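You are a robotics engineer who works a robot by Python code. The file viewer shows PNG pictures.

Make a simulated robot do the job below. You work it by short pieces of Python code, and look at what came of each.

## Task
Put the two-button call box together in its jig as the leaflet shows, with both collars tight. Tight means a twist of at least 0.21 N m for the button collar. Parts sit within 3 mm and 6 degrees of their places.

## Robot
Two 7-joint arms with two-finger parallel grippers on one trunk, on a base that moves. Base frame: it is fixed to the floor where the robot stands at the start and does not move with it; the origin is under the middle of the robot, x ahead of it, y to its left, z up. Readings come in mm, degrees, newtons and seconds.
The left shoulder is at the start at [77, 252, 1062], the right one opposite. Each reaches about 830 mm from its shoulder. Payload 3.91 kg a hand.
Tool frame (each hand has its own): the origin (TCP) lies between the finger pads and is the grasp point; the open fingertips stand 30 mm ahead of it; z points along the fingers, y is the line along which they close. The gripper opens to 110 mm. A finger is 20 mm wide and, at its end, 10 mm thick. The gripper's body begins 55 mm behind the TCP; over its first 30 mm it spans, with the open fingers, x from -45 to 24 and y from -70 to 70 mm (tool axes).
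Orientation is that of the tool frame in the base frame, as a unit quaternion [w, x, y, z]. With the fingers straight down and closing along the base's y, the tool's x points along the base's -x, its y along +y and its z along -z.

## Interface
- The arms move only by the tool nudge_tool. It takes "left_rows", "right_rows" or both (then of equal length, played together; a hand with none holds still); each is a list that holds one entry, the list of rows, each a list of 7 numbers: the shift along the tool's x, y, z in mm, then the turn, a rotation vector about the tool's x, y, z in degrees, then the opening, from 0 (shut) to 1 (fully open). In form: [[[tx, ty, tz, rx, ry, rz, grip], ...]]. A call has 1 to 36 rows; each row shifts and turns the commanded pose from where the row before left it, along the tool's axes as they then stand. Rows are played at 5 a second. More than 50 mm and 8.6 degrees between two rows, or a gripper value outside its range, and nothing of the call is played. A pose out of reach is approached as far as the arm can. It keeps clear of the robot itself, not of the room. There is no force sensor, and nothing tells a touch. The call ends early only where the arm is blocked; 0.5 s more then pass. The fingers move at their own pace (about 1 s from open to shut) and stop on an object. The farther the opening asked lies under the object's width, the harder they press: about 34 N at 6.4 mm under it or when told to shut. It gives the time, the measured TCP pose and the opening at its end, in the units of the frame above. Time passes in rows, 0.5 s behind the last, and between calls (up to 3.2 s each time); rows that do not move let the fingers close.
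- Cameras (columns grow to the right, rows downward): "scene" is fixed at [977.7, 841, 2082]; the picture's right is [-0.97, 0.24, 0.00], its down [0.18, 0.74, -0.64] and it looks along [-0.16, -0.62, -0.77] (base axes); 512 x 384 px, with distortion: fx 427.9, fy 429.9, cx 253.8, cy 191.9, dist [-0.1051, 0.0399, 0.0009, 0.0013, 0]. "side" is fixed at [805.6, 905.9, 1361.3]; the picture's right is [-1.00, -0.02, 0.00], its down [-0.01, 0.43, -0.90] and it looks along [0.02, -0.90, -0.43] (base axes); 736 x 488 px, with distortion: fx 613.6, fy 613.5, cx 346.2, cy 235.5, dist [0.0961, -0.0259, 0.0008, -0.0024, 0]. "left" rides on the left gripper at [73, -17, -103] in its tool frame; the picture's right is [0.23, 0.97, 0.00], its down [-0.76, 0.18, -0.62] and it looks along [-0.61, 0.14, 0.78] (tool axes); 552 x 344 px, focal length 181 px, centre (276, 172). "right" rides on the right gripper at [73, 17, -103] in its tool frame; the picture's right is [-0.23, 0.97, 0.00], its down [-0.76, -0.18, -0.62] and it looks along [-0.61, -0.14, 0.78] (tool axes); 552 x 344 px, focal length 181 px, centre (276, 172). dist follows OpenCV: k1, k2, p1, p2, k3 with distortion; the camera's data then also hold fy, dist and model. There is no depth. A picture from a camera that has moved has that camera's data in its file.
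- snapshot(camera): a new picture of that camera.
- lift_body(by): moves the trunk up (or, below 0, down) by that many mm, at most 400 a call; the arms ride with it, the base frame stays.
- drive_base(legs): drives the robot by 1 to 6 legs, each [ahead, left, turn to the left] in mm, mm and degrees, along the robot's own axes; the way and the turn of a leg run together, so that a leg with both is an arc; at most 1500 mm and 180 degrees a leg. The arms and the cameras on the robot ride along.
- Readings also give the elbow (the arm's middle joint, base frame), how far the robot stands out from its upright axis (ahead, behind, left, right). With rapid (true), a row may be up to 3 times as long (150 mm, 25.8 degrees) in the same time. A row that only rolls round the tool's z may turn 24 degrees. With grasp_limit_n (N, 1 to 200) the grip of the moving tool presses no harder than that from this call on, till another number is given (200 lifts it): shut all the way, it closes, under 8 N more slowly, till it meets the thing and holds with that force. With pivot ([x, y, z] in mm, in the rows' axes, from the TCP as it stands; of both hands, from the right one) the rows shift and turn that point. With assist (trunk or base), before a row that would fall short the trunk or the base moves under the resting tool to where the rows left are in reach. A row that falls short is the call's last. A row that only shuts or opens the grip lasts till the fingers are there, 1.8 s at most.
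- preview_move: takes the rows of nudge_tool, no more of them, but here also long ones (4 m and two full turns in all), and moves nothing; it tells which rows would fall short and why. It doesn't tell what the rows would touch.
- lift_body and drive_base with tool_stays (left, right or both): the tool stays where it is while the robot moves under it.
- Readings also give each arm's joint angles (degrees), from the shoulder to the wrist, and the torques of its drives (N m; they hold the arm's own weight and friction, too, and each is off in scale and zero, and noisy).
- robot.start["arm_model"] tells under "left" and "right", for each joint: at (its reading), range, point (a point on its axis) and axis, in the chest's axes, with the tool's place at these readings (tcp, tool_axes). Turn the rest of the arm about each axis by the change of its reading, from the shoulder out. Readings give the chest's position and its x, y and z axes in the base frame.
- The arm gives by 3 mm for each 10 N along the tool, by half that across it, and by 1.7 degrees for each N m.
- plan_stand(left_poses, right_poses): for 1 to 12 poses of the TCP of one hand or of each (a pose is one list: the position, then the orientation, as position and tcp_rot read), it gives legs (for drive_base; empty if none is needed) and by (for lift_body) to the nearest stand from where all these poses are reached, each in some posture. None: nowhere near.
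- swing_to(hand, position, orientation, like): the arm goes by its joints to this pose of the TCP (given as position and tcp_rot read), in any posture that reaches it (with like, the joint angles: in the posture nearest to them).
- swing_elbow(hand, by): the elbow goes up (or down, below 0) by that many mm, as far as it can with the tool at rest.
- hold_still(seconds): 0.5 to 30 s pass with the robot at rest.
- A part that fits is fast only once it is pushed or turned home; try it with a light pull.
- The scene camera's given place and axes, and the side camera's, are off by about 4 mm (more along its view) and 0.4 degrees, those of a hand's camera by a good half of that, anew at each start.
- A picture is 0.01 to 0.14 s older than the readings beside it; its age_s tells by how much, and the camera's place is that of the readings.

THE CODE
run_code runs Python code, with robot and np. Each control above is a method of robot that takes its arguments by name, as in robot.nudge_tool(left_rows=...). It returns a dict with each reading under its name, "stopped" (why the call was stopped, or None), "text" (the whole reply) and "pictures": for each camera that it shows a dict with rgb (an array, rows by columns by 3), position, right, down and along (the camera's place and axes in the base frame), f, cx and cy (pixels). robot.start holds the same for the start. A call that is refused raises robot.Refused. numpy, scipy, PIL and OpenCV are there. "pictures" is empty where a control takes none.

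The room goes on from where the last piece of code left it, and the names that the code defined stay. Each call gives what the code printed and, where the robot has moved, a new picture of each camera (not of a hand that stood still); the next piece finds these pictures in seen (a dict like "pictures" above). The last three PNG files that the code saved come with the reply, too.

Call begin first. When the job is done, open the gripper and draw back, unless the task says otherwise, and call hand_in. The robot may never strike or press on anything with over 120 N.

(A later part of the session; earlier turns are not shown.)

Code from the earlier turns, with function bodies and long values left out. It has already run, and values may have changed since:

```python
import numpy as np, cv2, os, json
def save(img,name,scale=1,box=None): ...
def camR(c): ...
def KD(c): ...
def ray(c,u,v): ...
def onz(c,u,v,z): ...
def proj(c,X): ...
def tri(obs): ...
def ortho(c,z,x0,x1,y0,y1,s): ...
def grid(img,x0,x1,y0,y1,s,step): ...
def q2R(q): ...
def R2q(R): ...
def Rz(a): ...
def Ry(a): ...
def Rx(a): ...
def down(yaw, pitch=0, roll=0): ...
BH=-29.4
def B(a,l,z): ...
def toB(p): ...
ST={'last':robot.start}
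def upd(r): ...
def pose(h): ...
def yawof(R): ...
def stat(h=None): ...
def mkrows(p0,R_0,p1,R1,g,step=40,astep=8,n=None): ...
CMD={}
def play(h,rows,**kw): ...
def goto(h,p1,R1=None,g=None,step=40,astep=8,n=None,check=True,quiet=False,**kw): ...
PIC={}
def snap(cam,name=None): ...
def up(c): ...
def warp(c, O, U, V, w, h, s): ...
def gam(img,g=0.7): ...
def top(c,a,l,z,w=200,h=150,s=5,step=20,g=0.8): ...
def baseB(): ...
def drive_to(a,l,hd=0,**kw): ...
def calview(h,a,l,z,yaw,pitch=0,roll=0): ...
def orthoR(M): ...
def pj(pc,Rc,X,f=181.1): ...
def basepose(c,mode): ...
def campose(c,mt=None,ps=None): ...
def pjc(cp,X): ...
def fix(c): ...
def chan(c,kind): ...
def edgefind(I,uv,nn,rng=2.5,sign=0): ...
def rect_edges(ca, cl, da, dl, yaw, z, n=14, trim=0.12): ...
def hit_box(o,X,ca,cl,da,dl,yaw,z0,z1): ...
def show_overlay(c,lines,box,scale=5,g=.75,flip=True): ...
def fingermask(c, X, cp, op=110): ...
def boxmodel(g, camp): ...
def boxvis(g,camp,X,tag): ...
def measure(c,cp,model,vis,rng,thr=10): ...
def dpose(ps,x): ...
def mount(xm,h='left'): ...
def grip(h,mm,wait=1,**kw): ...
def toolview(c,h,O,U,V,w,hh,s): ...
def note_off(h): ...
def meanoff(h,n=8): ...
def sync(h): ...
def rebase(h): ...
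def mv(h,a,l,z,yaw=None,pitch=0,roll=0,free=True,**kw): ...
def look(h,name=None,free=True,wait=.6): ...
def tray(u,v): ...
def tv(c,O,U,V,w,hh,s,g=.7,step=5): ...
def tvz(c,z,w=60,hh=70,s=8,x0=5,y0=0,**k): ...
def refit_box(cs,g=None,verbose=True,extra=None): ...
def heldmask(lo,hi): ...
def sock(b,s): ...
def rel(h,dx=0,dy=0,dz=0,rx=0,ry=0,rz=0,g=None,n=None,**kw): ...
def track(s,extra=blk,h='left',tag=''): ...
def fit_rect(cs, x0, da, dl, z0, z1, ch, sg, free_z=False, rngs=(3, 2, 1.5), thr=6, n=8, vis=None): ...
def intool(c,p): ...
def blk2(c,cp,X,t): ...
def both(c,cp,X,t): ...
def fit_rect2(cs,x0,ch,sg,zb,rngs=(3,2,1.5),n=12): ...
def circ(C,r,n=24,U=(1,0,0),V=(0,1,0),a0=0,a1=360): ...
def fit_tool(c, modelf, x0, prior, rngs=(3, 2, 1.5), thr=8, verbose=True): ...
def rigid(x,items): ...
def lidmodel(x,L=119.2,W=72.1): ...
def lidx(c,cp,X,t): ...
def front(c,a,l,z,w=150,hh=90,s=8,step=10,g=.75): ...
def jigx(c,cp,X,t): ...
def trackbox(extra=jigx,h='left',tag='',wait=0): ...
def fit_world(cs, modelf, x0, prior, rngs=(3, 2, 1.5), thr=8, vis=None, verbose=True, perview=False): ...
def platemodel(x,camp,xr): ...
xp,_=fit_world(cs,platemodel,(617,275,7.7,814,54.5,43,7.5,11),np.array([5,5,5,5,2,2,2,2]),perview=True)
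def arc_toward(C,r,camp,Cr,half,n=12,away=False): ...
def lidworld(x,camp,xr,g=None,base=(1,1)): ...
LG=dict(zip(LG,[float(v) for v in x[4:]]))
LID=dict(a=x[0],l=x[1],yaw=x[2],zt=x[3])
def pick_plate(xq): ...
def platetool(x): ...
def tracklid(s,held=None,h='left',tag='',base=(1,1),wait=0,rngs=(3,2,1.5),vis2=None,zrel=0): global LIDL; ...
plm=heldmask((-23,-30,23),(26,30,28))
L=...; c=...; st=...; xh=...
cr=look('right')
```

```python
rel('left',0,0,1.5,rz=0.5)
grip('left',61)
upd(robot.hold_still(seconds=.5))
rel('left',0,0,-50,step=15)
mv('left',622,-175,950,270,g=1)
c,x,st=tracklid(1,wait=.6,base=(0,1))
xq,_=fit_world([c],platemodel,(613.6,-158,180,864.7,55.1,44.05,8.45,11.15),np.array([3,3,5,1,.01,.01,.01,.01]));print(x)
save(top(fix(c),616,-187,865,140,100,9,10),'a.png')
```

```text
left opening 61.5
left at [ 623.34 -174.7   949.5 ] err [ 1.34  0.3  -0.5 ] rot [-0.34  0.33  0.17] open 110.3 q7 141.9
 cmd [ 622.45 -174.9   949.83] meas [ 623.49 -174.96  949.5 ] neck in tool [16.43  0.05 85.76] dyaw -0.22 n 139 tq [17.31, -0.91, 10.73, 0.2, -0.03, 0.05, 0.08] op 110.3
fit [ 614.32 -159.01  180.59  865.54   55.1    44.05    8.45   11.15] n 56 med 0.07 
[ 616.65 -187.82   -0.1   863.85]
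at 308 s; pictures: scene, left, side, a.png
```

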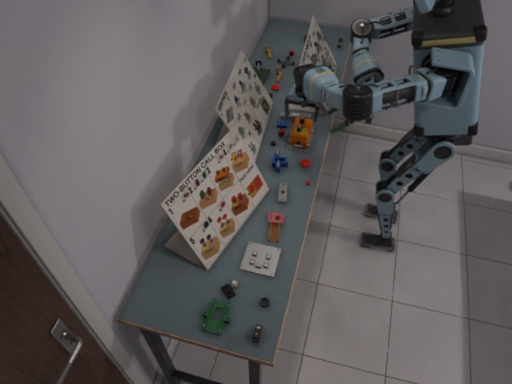

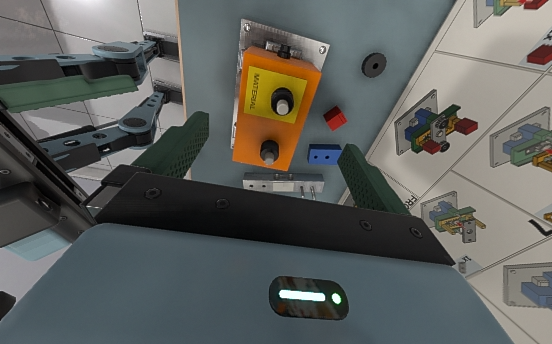

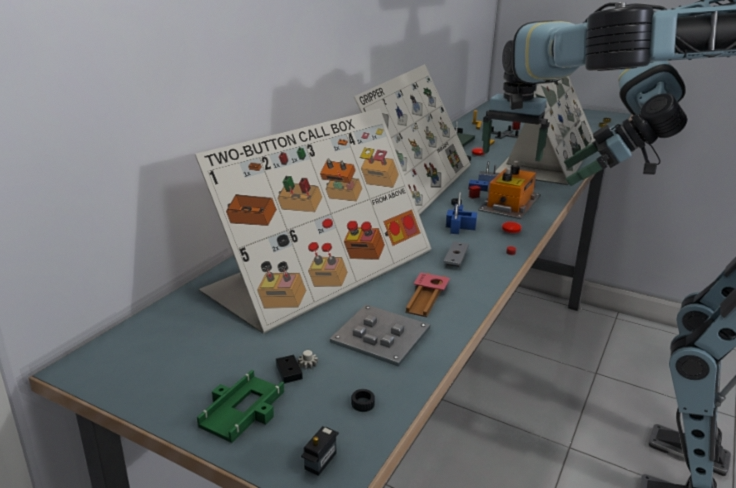

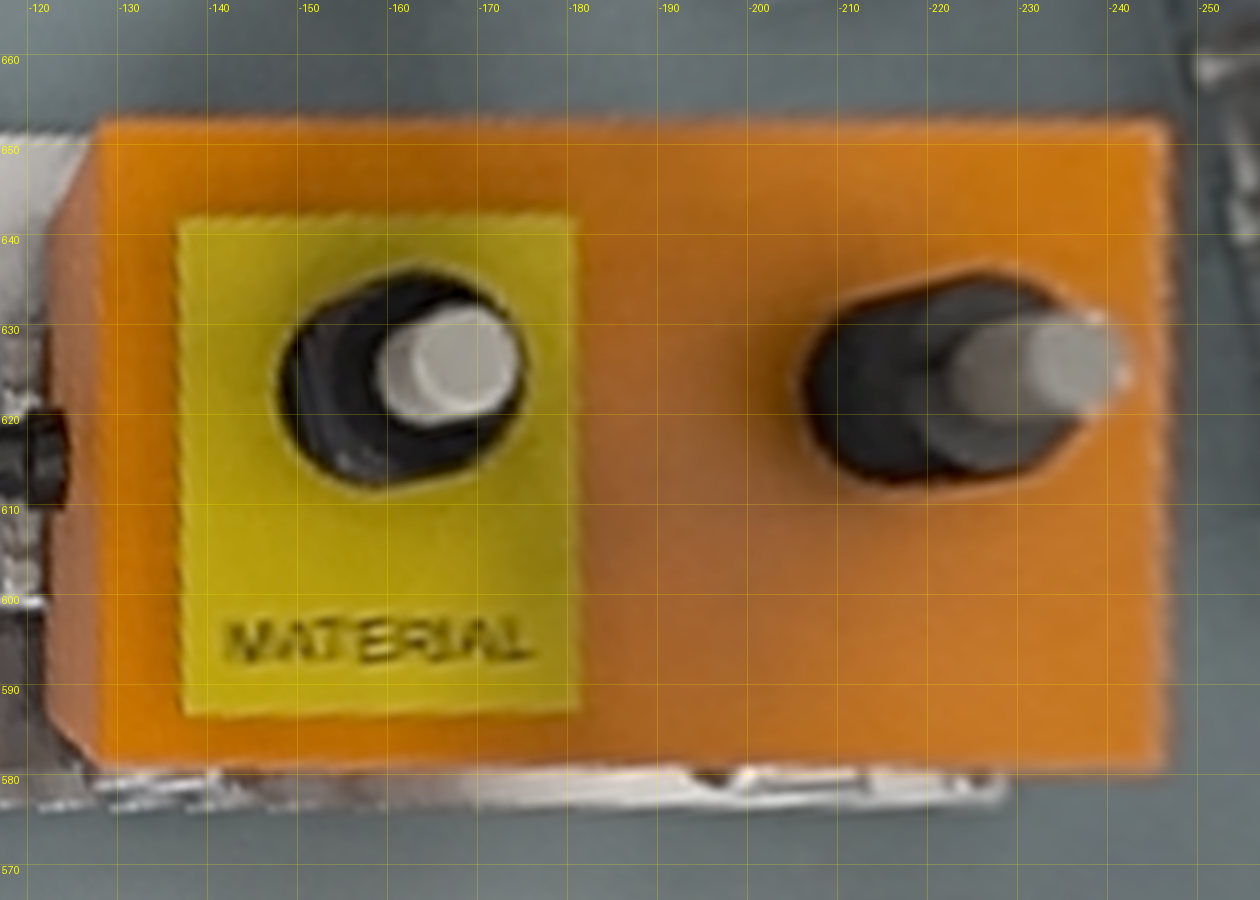

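```python
mv('right',470,-330,990,15,35)
mv('left',580,-160,1000,98)
drive_to(110,60)
mv('left',xp[0],xp[1],920,98)
c0,c=pick_plate(xp)
xh,L=fit_tool(c,platetool,[0.3,0.2,25,0,0,0],np.array([2,2,2,2,2,2]))
save(show_overlay(c,L,(190,50,390,210),5),'a.png')
```

```text
right at [ 469.23 -331.44  988.9 ] err [-0.77 -1.44 -1.1 ] rot [0.4  0.23 0.34] open 109.8 q7 -73.4
left at [ 578.97 -160.33 1000.9 ] err [-1.03 -0.33  0.9 ] rot [ 0.05 -0.15 -0.11] open 110.3 q7 -25.7
base (array([112.29,  53.52]), -0.3000000000000007)
left at [618.39 274.29 919.6 ] err [ 0.91 -0.   -0.4 ] rot [ 0.21 -0.1   0.12] open 110.3 q7 -27.6
left at [618.17 273.25 880.7 ] err [ 0.7  -1.04  0.7 ] rot [-0.15  0.2   0.08] open 74.0 q7 -28.3
fit [618.49 274.2    8.21 812.09  54.87  43.96   8.46  11.26] n 64 med 0.06 
[-0.61 -0.81 68.37] 0.023844875778749497
fit [618.64 274.59   8.29 812.94  54.87  43.97   8.46  11.25] n 64 med 0.07 
[-0.54 -0.57 23.79]
left opening 54.9
in tool [-0.15 -0.03 23.71  1.15 -1.38  0.87] n 70 med 0.15
at 329 s; pictures: scene, right, left, side, a.png
```

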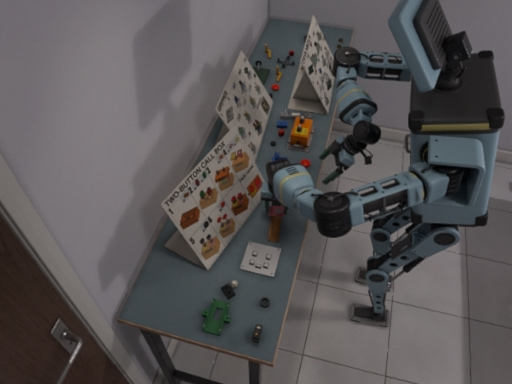

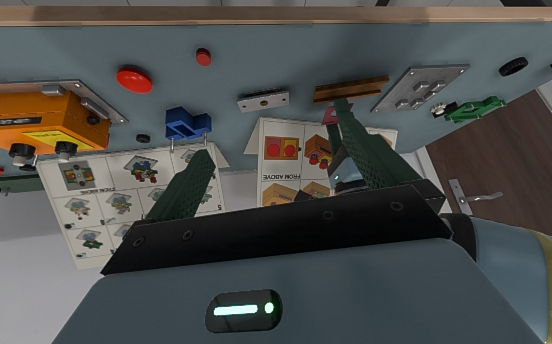

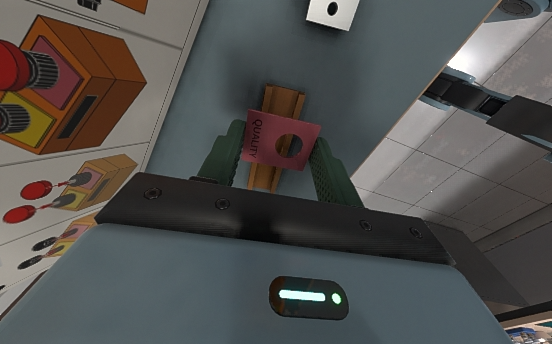

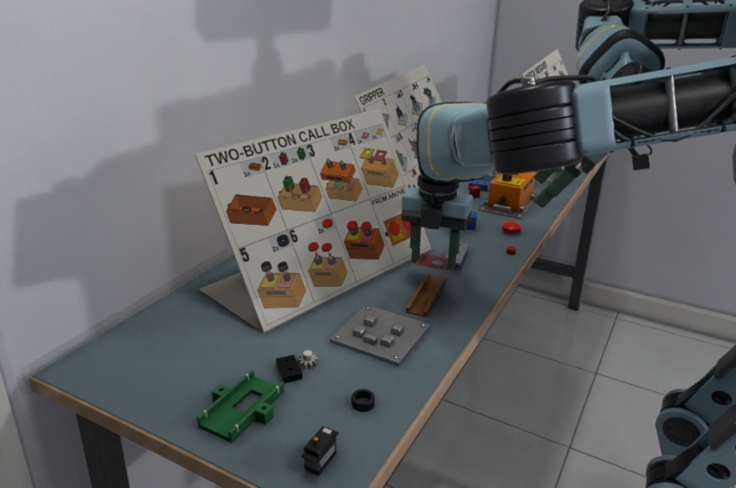

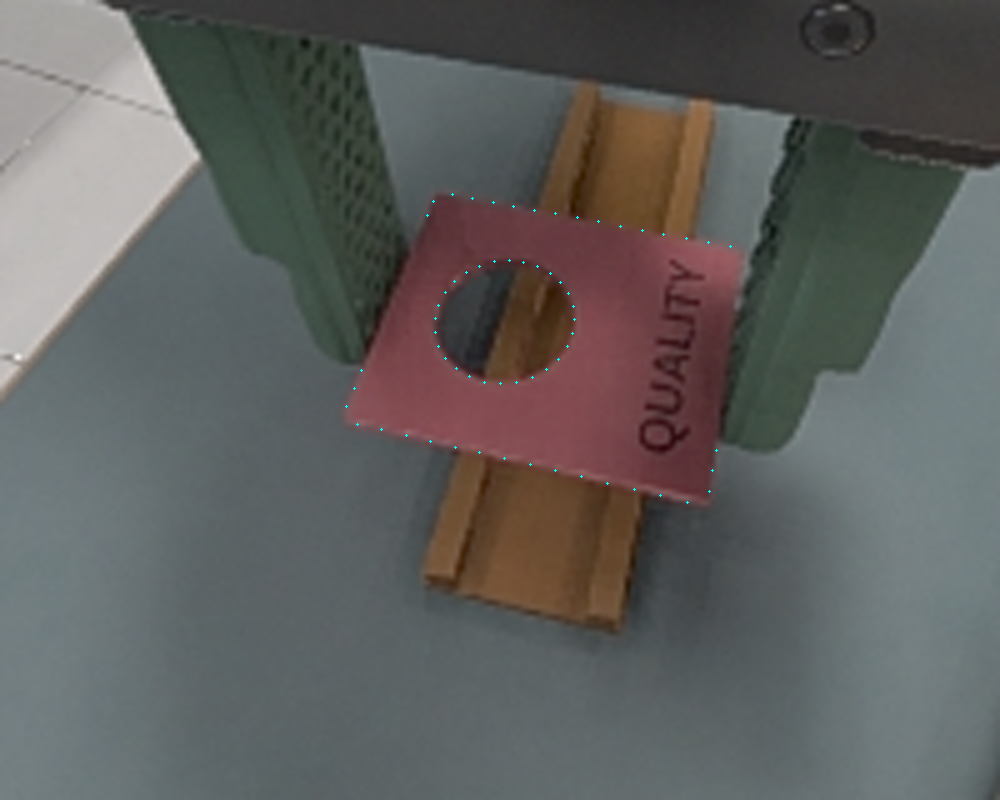

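```python
mv('left',580,290,980,180)
mv('left',580,290,990,270.3)
drive_to(110,-430)
mv('right',485,-255,900,15,50)
mv('left',613.8,-215.7,935,270.3)
plm=heldmask((-24,-30,21),(25,30,27))
c,x,st=tracklid(-1,plm,wait=.6,base=(0,1))
xh,L=fit_tool(c,platetool,xh,np.array([2,2,2,1,1,1]))
rel('left',st[0]-(xh[0]-.3),st[1]-(xh[1]+8.4),st[2]-45.5,step=10)
c,x,st=tracklid(-1,plm,wait=.6,base=(0,1))
xh,L=fit_tool(c,platetool,xh,np.array([2,2,2,1,1,1]))
save(np.hstack([tvz(c,24.3,w=70,hh=70,s=10,x0=2,y0=3),tvz(c,st[2]-17.9,w=70,hh=70,s=10,x0=2,y0=3)]),'a.png')
```

```text
left at [579.43 287.81 980.8 ] err [-0.57 -2.19  0.8 ] rot [-0.25  0.05 -0.26] open 54.4 q7 57.9
left at [579.79 289.62 989.1 ] err [-0.21 -0.38 -0.9 ] rot [-0.21 -0.14 -0.13] open 54.4 q7 148.2
base (array([ 107.88, -426.12]), 0.0)
right at [ 484.63 -253.43  900.4 ] err [-0.37  1.57  0.4 ] rot [-0.1   0.03  0.17] open 109.8 q7 -65.6
left at [ 614.01 -216.    934.1 ] err [ 0.21 -0.3  -0.9 ] rot [-0.1   0.06  0.18] open 54.4 q7 145.6
 cmd [ 613.91 -215.85  934.55] meas [ 613.74 -215.92  934.5 ] neck in tool [-0.34  7.52 69.53] dyaw -0.48 n 72 tq [17.89, 0.12, 11.0, 0.2, -0.09, 0.11, 0.13] op 54.4
in tool [-0.37 -0.06 24.23  0.48 -1.64  0.72] n 69 med 0.19
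 cmd [ 613.07 -215.54  910.52] meas [ 614.2  -216.12  911.4 ] neck in tool [ 0.24  8.06 46.43] dyaw -0.48 n 73 tq [18.53, 0.53, 10.89, 0.88, -0.13, 0.11, 0.07] op 54.4
in tool [-0.43 -0.1  23.85 -0.63 -0.92  0.35] n 68 med 0.18
at 345 s; pictures: scene, right, left, side, a.png
```

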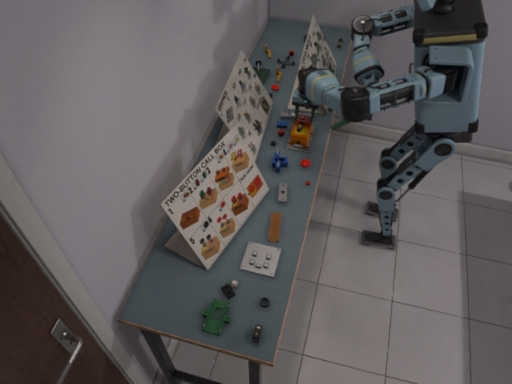

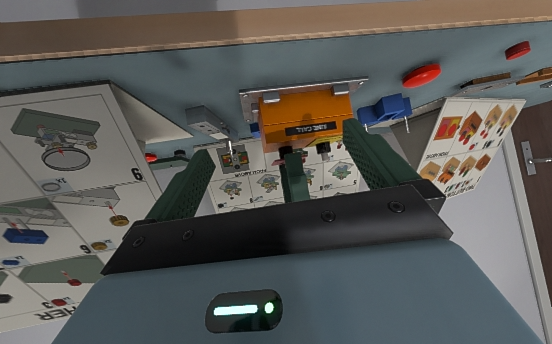

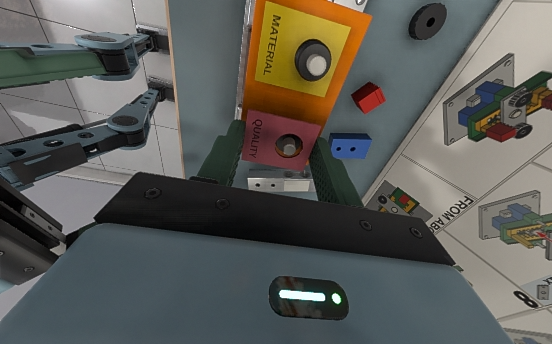

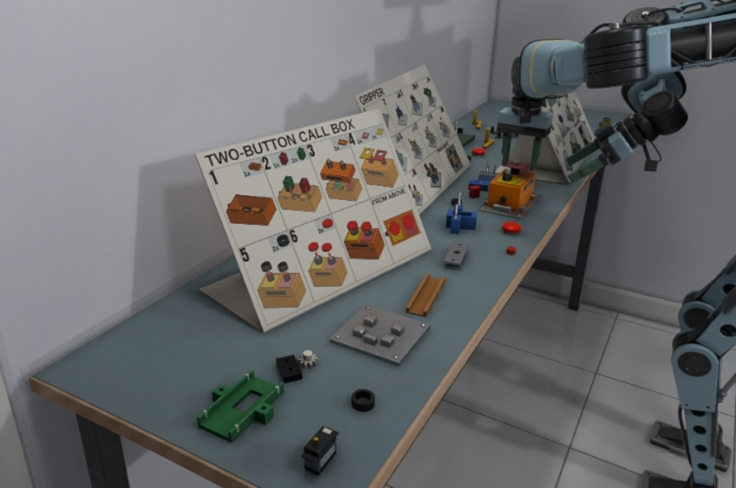

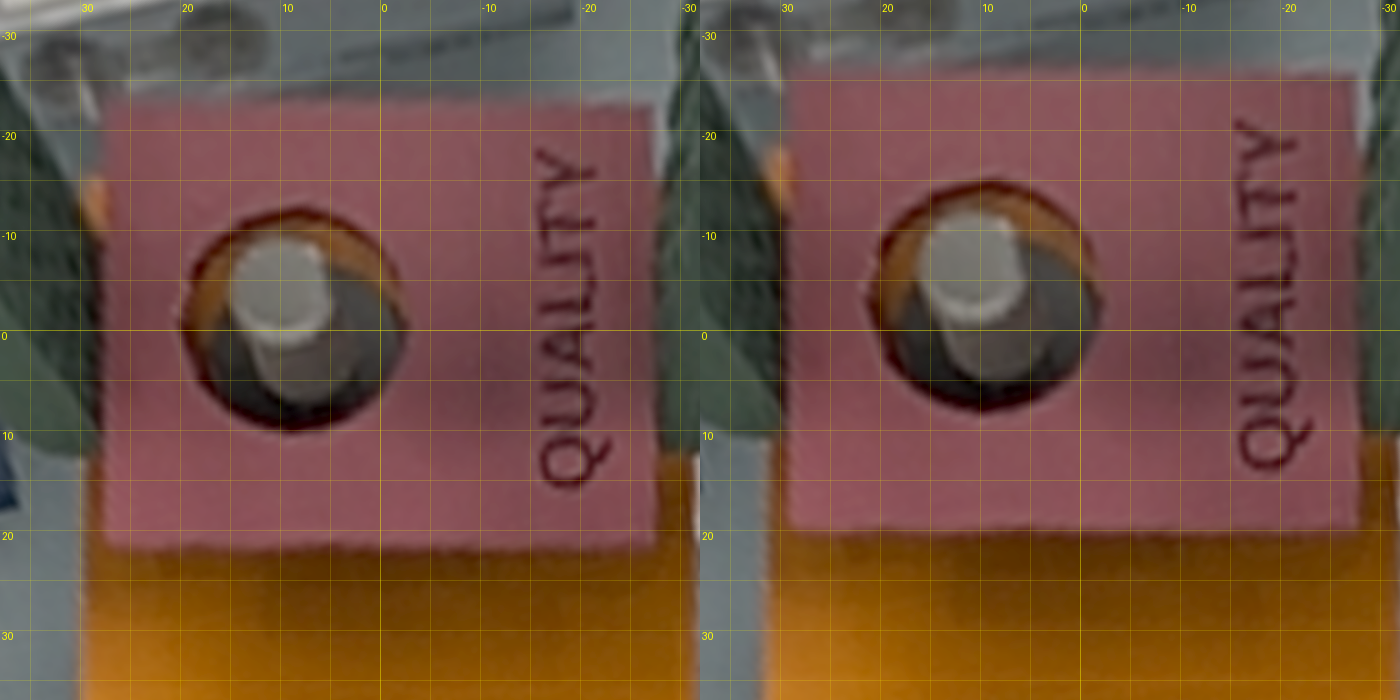

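```python
rel('left',0.9,-0.3,2.5,rz=0.3)
for dz in(0,3,5,4.5):
    if dz: rel('left',0,0,dz,step=2)
    c,x,st=tracklid(-1,plm,base=(0,0));xh,L=fit_tool(c,platetool,xh,np.array([2,2,2,1,1,1]))
save(np.hstack([tvz(c,24.3,w=80,hh=80,s=9,x0=2,y0=3),tvz(c,st[2],w=80,hh=80,s=9,x0=2,y0=3)]),'a.png')
```

```text
cmd [ 612.76 -214.65  908.02] meas [ 613.62 -214.49  908.7 ] neck in tool [-0.78  8.3  44.02] dyaw 0.01 n 75 tq [17.72, 0.05, 10.37, -0.32, -0.12, -0.06, 0.04] op 54.4
in tool [-0.5  -0.07 24.   -0.11 -0.43  0.35] n 70 med 0.12
 cmd [ 612.76 -214.65  905.02] meas [ 613.6  -216.69  907.  ] neck in tool [-0.64  8.25 41.26] dyaw -0.04 n 74 tq [16.97, -0.16, 10.56, 0.2, -0.07, 0.0, 0.08] op 54.4
in tool [-0.56  0.03 24.   -0.68 -0.32  0.01] n 67 med 0.14
 cmd [ 612.76 -214.66  900.02] meas [ 612.67 -216.06  900.4 ] neck in tool [-0.71  8.75 35.96] dyaw -0.03 n 93 tq [17.58, 0.06, 10.59, 0.45, -0.09, 0.01, 0.12] op 54.4
in tool [-0.58  0.01 24.06 -0.64 -0.15  0.06] n 63 med 0.1
 cmd [ 612.76 -214.66  895.52] meas [ 613.   -215.42  895.7 ] neck in tool [-0.77  8.77 31.49] dyaw 0.03 n 94 tq [17.43, -0.02, 10.65, 0.63, -0.11, -0.01, 0.1] op 54.4
in tool [-0.79 -0.13 22.61 -0.49 -5.64  0.16] n 63 med 0.19
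at 348 s; pictures: scene, left, side, a.png
```

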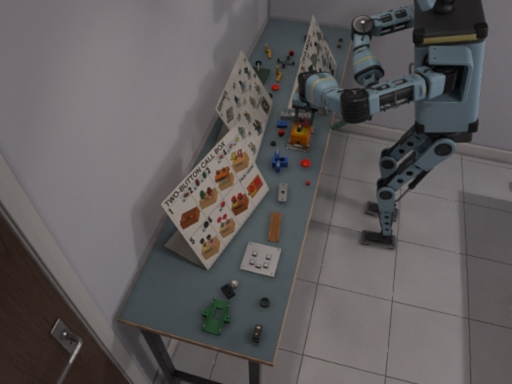

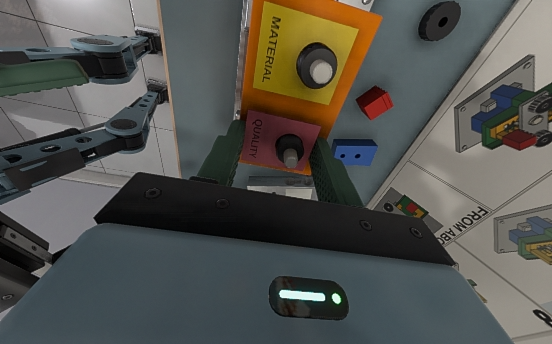

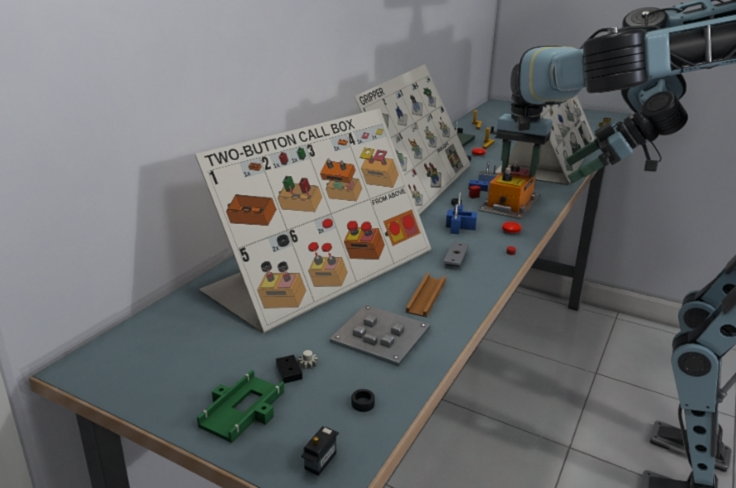

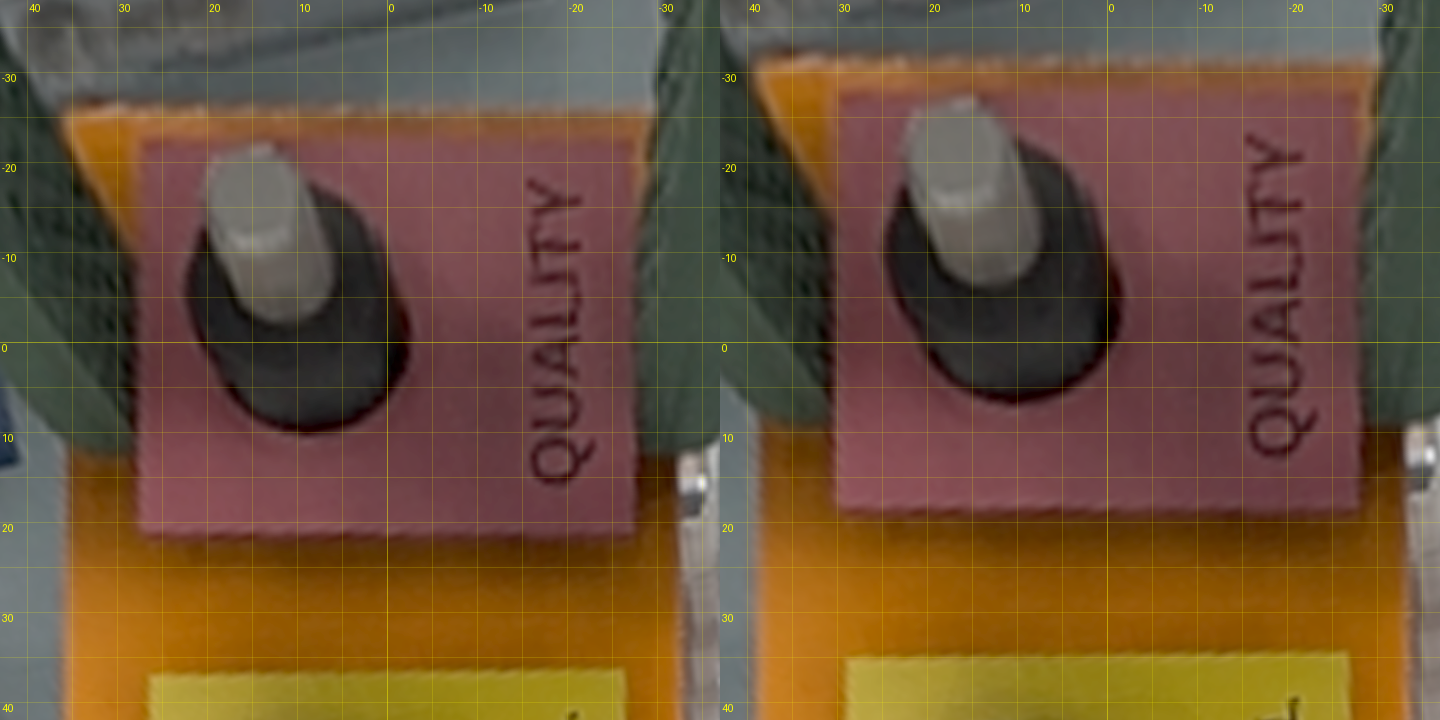

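```python
rel('left',0,0,1.2)
grip('left',61)
upd(robot.hold_still(seconds=.5))
rel('left',0,0,-50,step=15)
mv('left',622,-190,950,270,g=1)
def check_plates(c,x):
    for s in(1,-1):
        xq,_=fit_world([c],platemodel,(x[0]-2.5,x[1]+29*s,180+x[2],x[3]+1.3,55.1,44.05,8.45,11.15),np.array([3,3,5,.7,.01,.01,.01,.01]),verbose=False,vis=lambda c,cp,X,t:np.full(len(X),t=='p'))
        print('plate',s,'offset',(xq[:2]-[x[0]-2.5,x[1]+29*s]).round(2),'yaw %.1f'%(xq[2]-180-x[2]),'dz %.1f'%(xq[3]-x[3]))
c,x,st=tracklid(1,wait=.6,base=(0,0));check_plates(c,x)
save(top(fix(c),616,-187,865,140,100,9,10),'a.png')
mv('right',470,-330,990,15,35)
mv('left',580,-170,1000,180)
drive_to(110,370)
mv('left',575,600,900,180);look('left','C1')
mv('left',570,610,880,90);look('left','C2')
mv('left',570,610,880,0);look('left','C3')
save(np.hstack([top(fix(PIC[k]),573,608,812,60,60,9,10,g=.5) for k in('C1','C2','C3')]),'b.png')
```

```text
left opening 61.7
left at [ 622.84 -191.74  950.6 ] err [ 0.84 -1.74  0.6 ] rot [-0.26  0.02  0.07] open 109.8 q7 141.2
 cmd [ 622.28 -190.58  950.2 ] meas [ 622.7 -191.7  950.5] neck in tool [33.22 -0.26 86.88] dyaw 0.15 n 124 tq [17.8, -0.57, 11.17, 0.5, -0.09, 0.08, 0.09] op 109.8
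plate 1 offset [ 0.   -0.13] yaw 0.7 dz 1.6
plate -1 offset [ 0.41 -0.53] yaw 0.4 dz 1.6
right at [ 469.84 -330.06  990.3 ] err [-0.16 -0.06  0.3 ] rot [ 0.17 -0.29 -0.28] open 109.8 q7 -73.8
left at [ 580.06 -170.62 1000.4 ] err [ 0.06 -0.62  0.4 ] rot [ 0.03 -0.11 -0.03] open 109.8 q7 55.2
base (array([113.28, 367.09]), 0.0)
left at [573.38 600.05 900.7 ] err [-1.62  0.05  0.7 ] rot [ 0.14 -0.08  0.22] open 109.8 q7 59.3
left at [570.37 610.07 879.1 ] err [ 0.37  0.07 -0.9 ] rot [0.   0.   0.07] open 109.8 q7 -31.4
left at [569.14 608.8  878.8 ] err [-0.86 -1.2  -1.2 ] rot [-0.06  0.22 -0.03] open 109.8 q7 -121.2
at 372 s; pictures: scene, right, left, side, a.png, b.png
```

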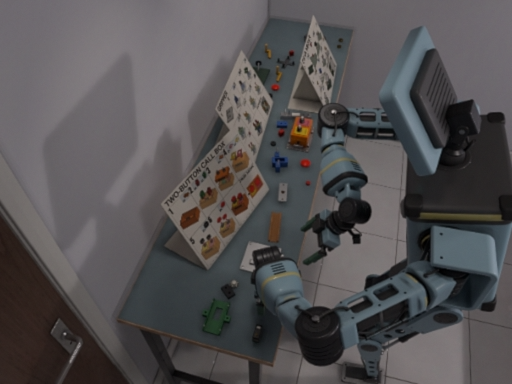

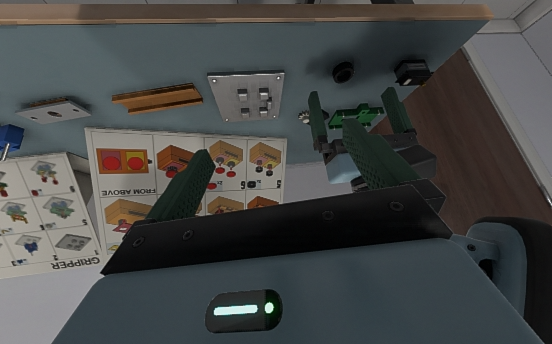

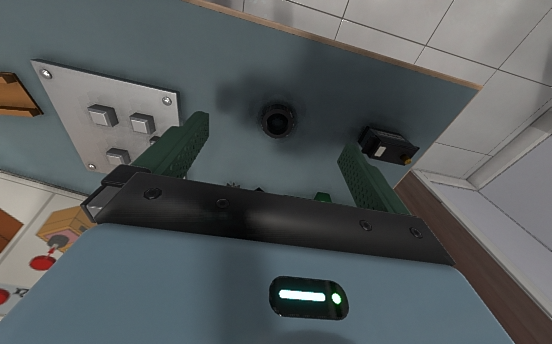

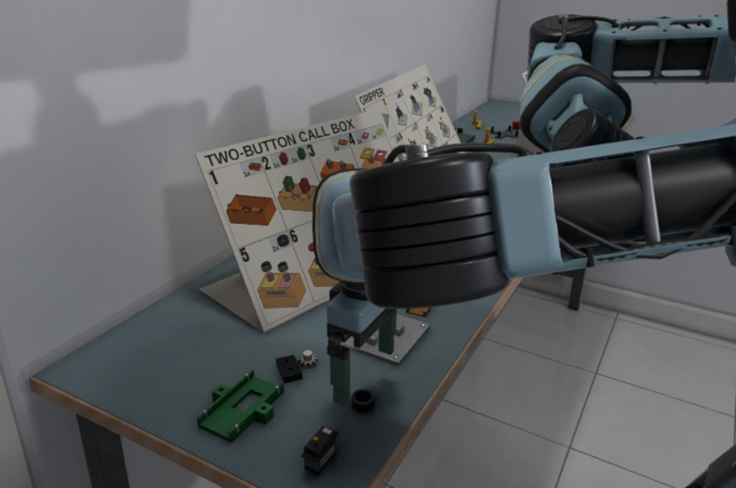

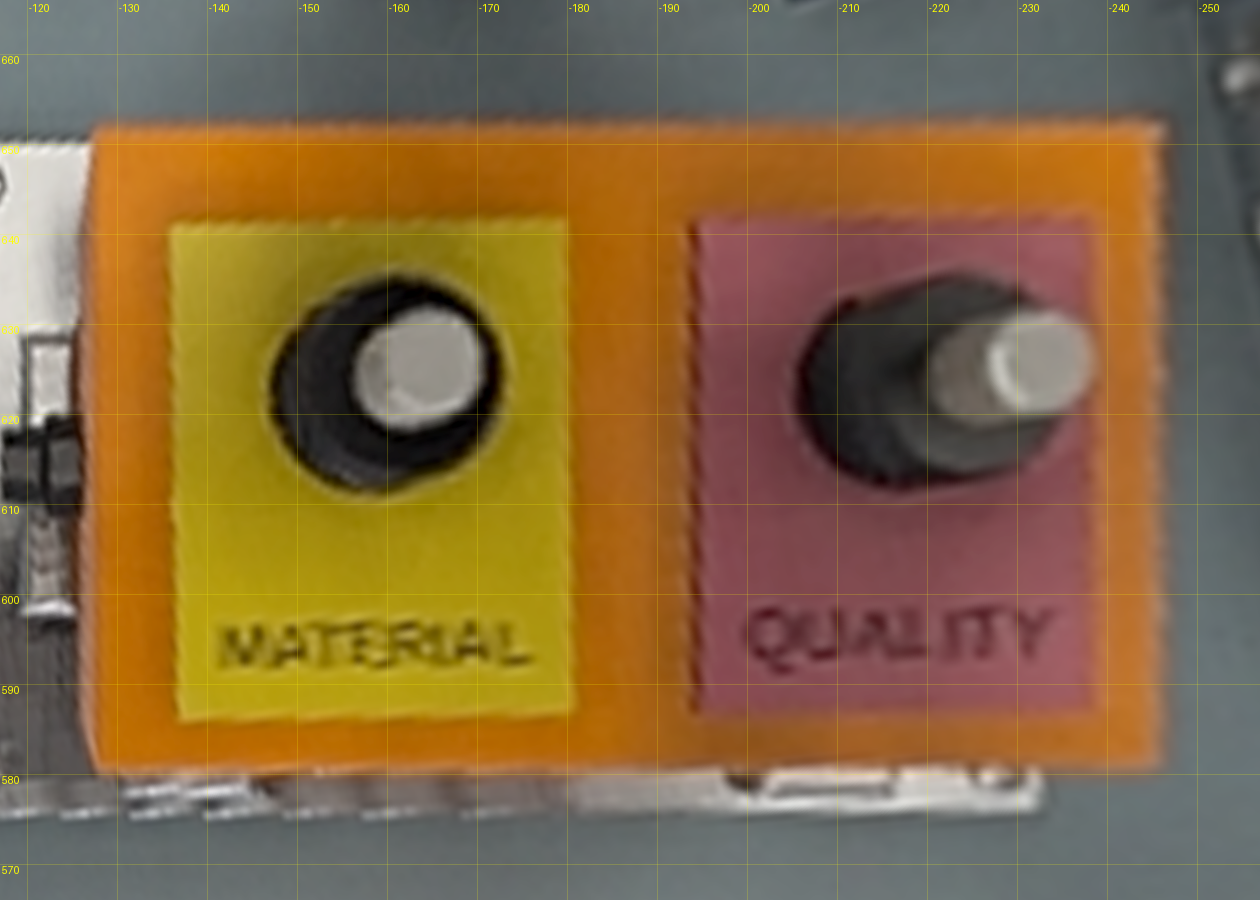

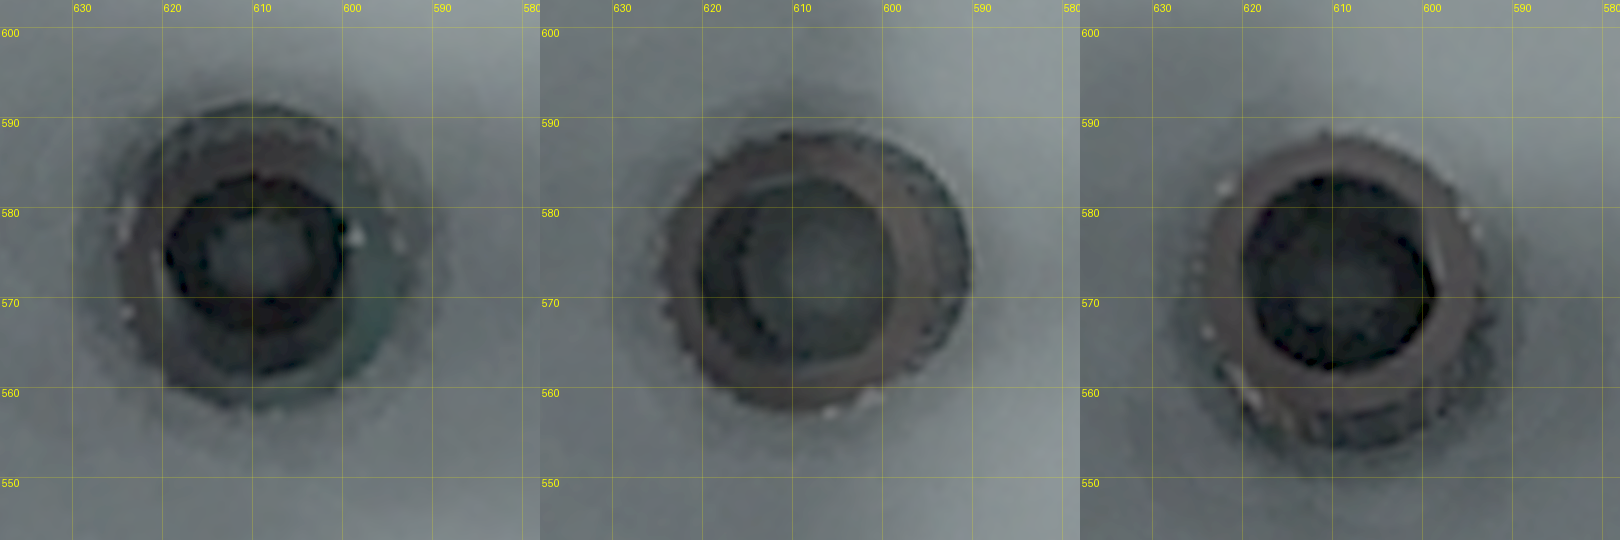

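```python
def collarmodel(x,camp,xr):
    a,l,zt,ro,ri,hh=x;C=B(a,l,zt);Cr=B(xr[0],xr[1],0)
    return [(*arc_toward(C,ro,camp,Cr,80,18,True),'rgb',0,'ot'),(*arc_toward(C-[0,0,hh],ro,camp,Cr,75,16),'rgb',0,'ob'),(*circ(C,ri,28),'lum',1,'it')]
cs=[PIC[k] for k in('C1','C2','C3')]
xc,L=fit_world(cs,collarmodel,(572.8,609.3,812.5,15.2,11,12.5),np.array([3,3,2,1,1,2]),perview=True,thr=4,rngs=(2,1.5,1.2))
save(np.hstack([show_overlay(cs[i],L[i],(245,80,315,150),7,.5) for i in range(3)]),'a.png')
mv('left',xc[0],xc[1],850,270,g=42/110)
c=look('left','C4');x,_=fit_world([c],collarmodel,xc,np.array([3,3,.5,.01,.01,.01]),thr=4,rngs=(2,1.5,1.2))
st=intool(c,B(*x[:3]));print(st)
save(tvz(c,st[2],w=70,hh=60,s=10,x0=2,g=.5),'b.png')
```

```text
fit [572.61 609.21 812.22  15.51  11.17  13.62] n 177 med 0.1 [[-0.1, 0.2, -0.6], [-0.0, -0.2, 0.4], [0.1, 0.1, 0.1]]
Traceback (most recent call last):
  File "code55", line 8, in <module>
    mv('left',xc[0],xc[1],850,270,g=42/110)
    ~~^^^^^^^^^^^^^^^^^^^^^^^^^^^^^^^^^^^^^
  File "code19", line 17, in mv
    r=goto(h,B(a,l,z),R,quiet=True,**kw);p,R=pose(h);e=toB(p-CMD[h][0]);er=toB(np.degrees(Rot.from_matrix(R@CMD[h][1].T).as_rotvec()))
  File "code6", line 16, in goto
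    raise RuntimeError('preview: '+t)
RuntimeError: preview: left hand would fall short: row 8, 9, 10, 11, 12 (row 8: joint 7 at its end (1 is at the shoulder); short by 2.0 mm and 7.0 degrees; another posture of the arm reaches the last pose; with assist the robot looks for a place from which the rows are in reach)
at 372 s; pictures: scene, side, a.png
```

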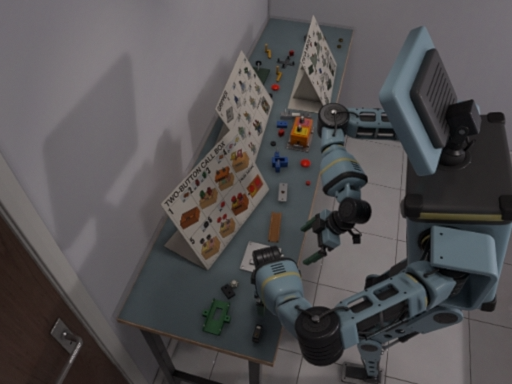

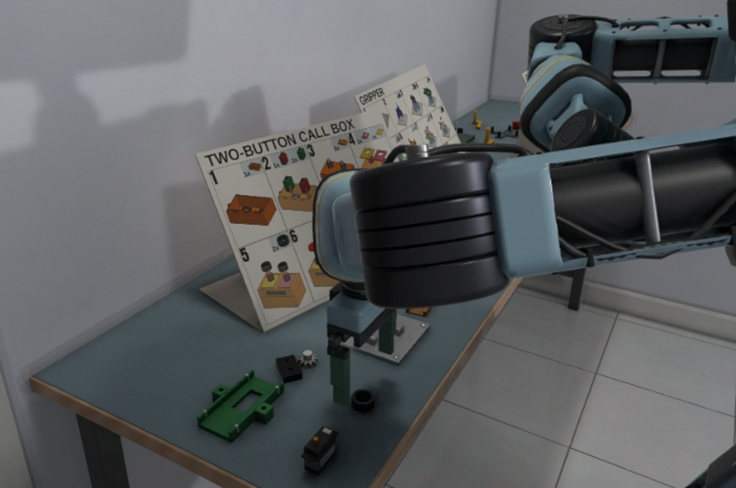

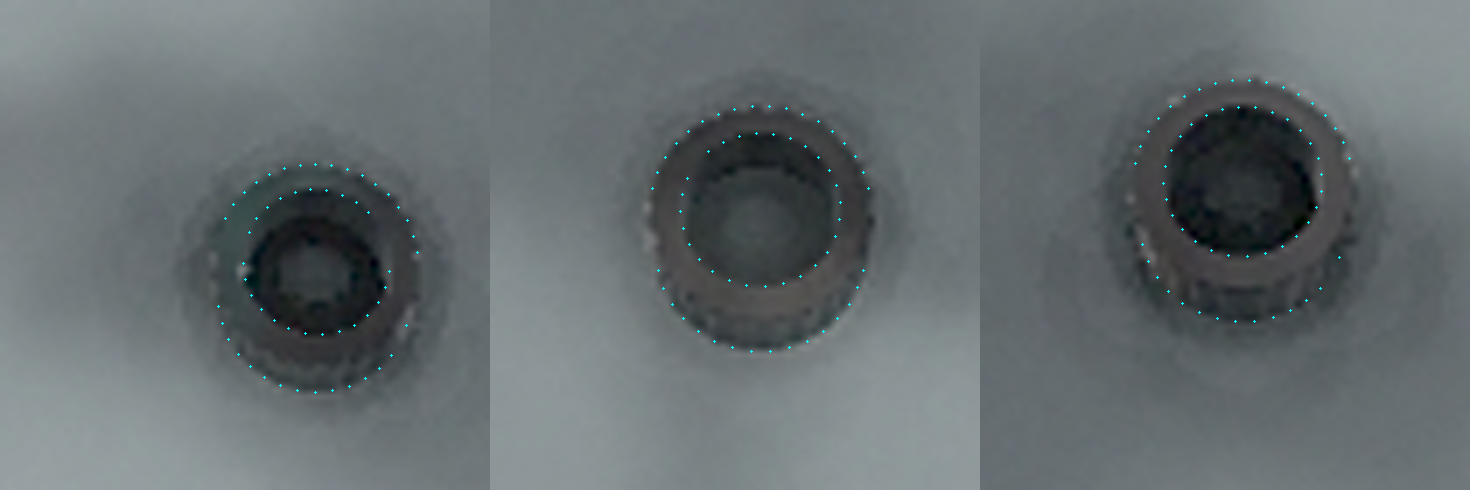

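```python
mv('left',xc[0],xc[1],850,0,g=44/110)
c=look('left','C4');x,_=fit_world([c],collarmodel,xc,np.array([3,3,.5,.01,.01,.01]),thr=4,rngs=(2,1.5,1.2))
st=intool(c,B(*x[:3]));print(st)
rel('left',st[0]-.2,st[1]-.1,st[2]-20,step=8)
c=look('left','C5');x,_=fit_world([c],collarmodel,xc,np.array([3,3,.5,.01,.01,.01]),thr=4,rngs=(2,1.5,1.2))
st=intool(c,B(*x[:3]));print(st)
save(tvz(c,st[2],w=70,hh=60,s=10,x0=2,g=.5),'b.png')
```

```text
left at [572.81 608.8  848.7 ] err [ 0.2  -0.41 -1.3 ] rot [-0.03  0.11  0.22] open 90.0 q7 -121.5
fit [573.35 608.82 811.81  15.5   11.17  13.62] n 60 med 0.08 
[-0.67 -0.13 37.41]
fit [572.94 609.19 812.05  15.5   11.17  13.62] n 56 med 0.07 
[ 0.86  0.2  20.32]
at 377 s; pictures: scene, left, side, b.png
```

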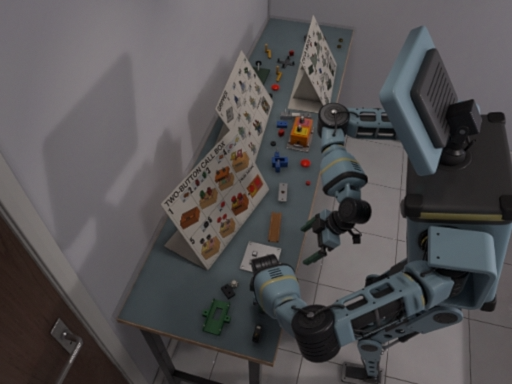

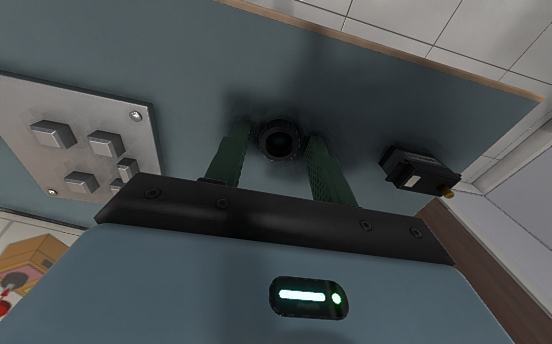

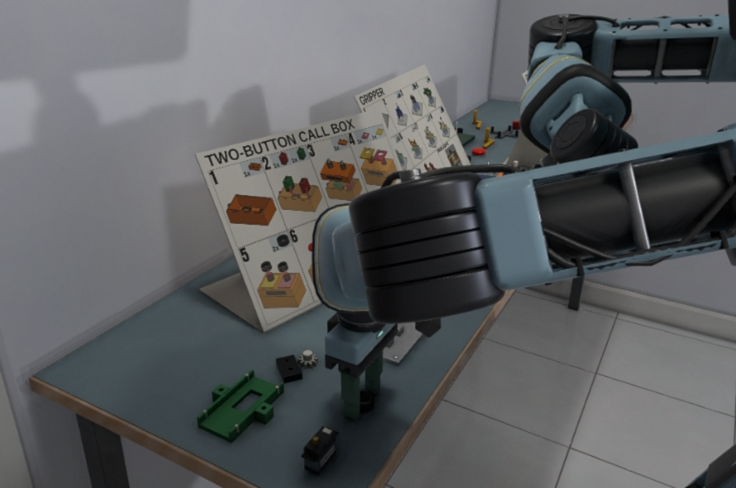

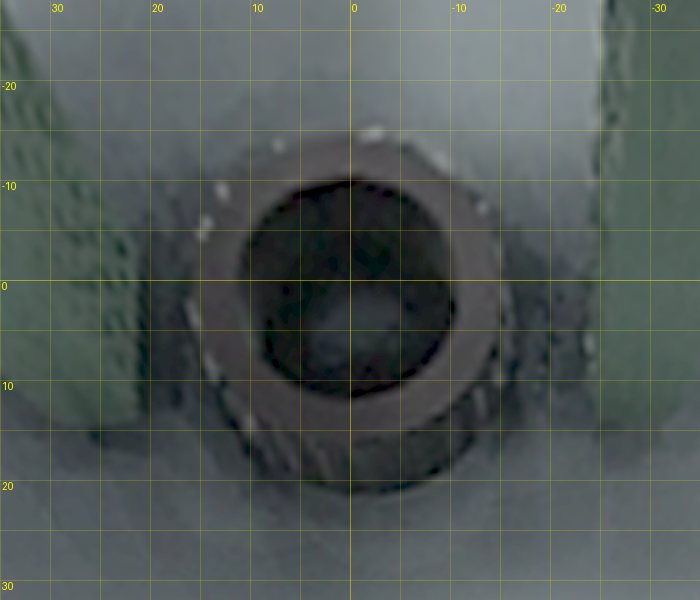

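```python
rel('left',0.6,0,0)
grip('left',0,grasp_limit_n=15);upd(robot.hold_still(seconds=.6))
rel('left',0,0,-50,step=15)
def collartool(x,ro=15.5,ri=11.17,hh=13.3):
    a0=-15
    return rigid(x,[(*circ([0,0,0],ro,18,a0=a0+100,a1=a0+260),'rgb',0,'ot'),(*circ([0,0,hh],ro,16,a0=a0-70,a1=a0+70),'rgb',0,'ob'),(*circ([0,0,0],ri,28),'rgb',0,'it')])
c=look('left','C6');xh,L=fit_tool(c,collartool,[0.2,0.2,20.3,0,0,0],np.array([2,2,1,1.5,1.5,.01]),thr=4,rngs=(2,1.5,1.2));print(c['op'])
save(show_overlay(c,L,(230,90,340,190),7,.5),'a.png')
mv('left',580,600,990,135)
mv('left',580,600,990,270)
drive_to(110,-400)
mv('right',480,-215,905,12,50)
mv('left',622.1,-158.2,940,270)
clm=heldmask((-17,-17,19),(17,17,35))
c,x,st=tracklid(1,clm,wait=.6,base=(0,0))
xh,L=fit_tool(c,collartool,xh,np.array([2,2,1,1.5,1.5,.01]),thr=4,rngs=(2,1.5,1.2))
save(show_overlay(c,L+LIDL,(200,40,370,200),6,.6),'b.png')
```

```text
left opening 30.9
in tool [ 0.06  0.13 20.26  0.21 -0.7  -0.  ] n 59 med 0.13
30.9
left at [581.14 600.52 988.4 ] err [ 1.14  0.52 -1.6 ] rot [-0.24 -0.08  0.09] open 30.9 q7 13.3
left at [580.95 599.84 989.6 ] err [ 0.95 -0.16 -0.4 ] rot [-0.16 -0.04  0.23] open 30.9 q7 148.3
base (array([ 112.75, -397.89]), 0.1999999999999993)
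right at [ 482.07 -214.47  908.1 ] err [2.07 0.53 3.1 ] rot [-0.23  0.    0.16] open 109.8 q7 -69.0
left at [ 622.56 -157.23  939.  ] err [ 0.46  0.97 -1.  ] rot [-0.21 -0.14  0.07] open 30.9 q7 140.5
 cmd [ 622.33 -157.72  939.5 ] meas [ 622.56 -157.23  938.8 ] neck in tool [-0.57 -0.37 75.46] dyaw 0.18 n 31 tq [17.9, -1.33, 10.61, -0.04, -0.08, 0.18, -0.02] op 30.9
in tool [ 0.49  0.03 19.46  1.11 -0.73 -0.  ] n 57 med 0.16
at 400 s; pictures: scene, right, left, side, a.png, b.png
```

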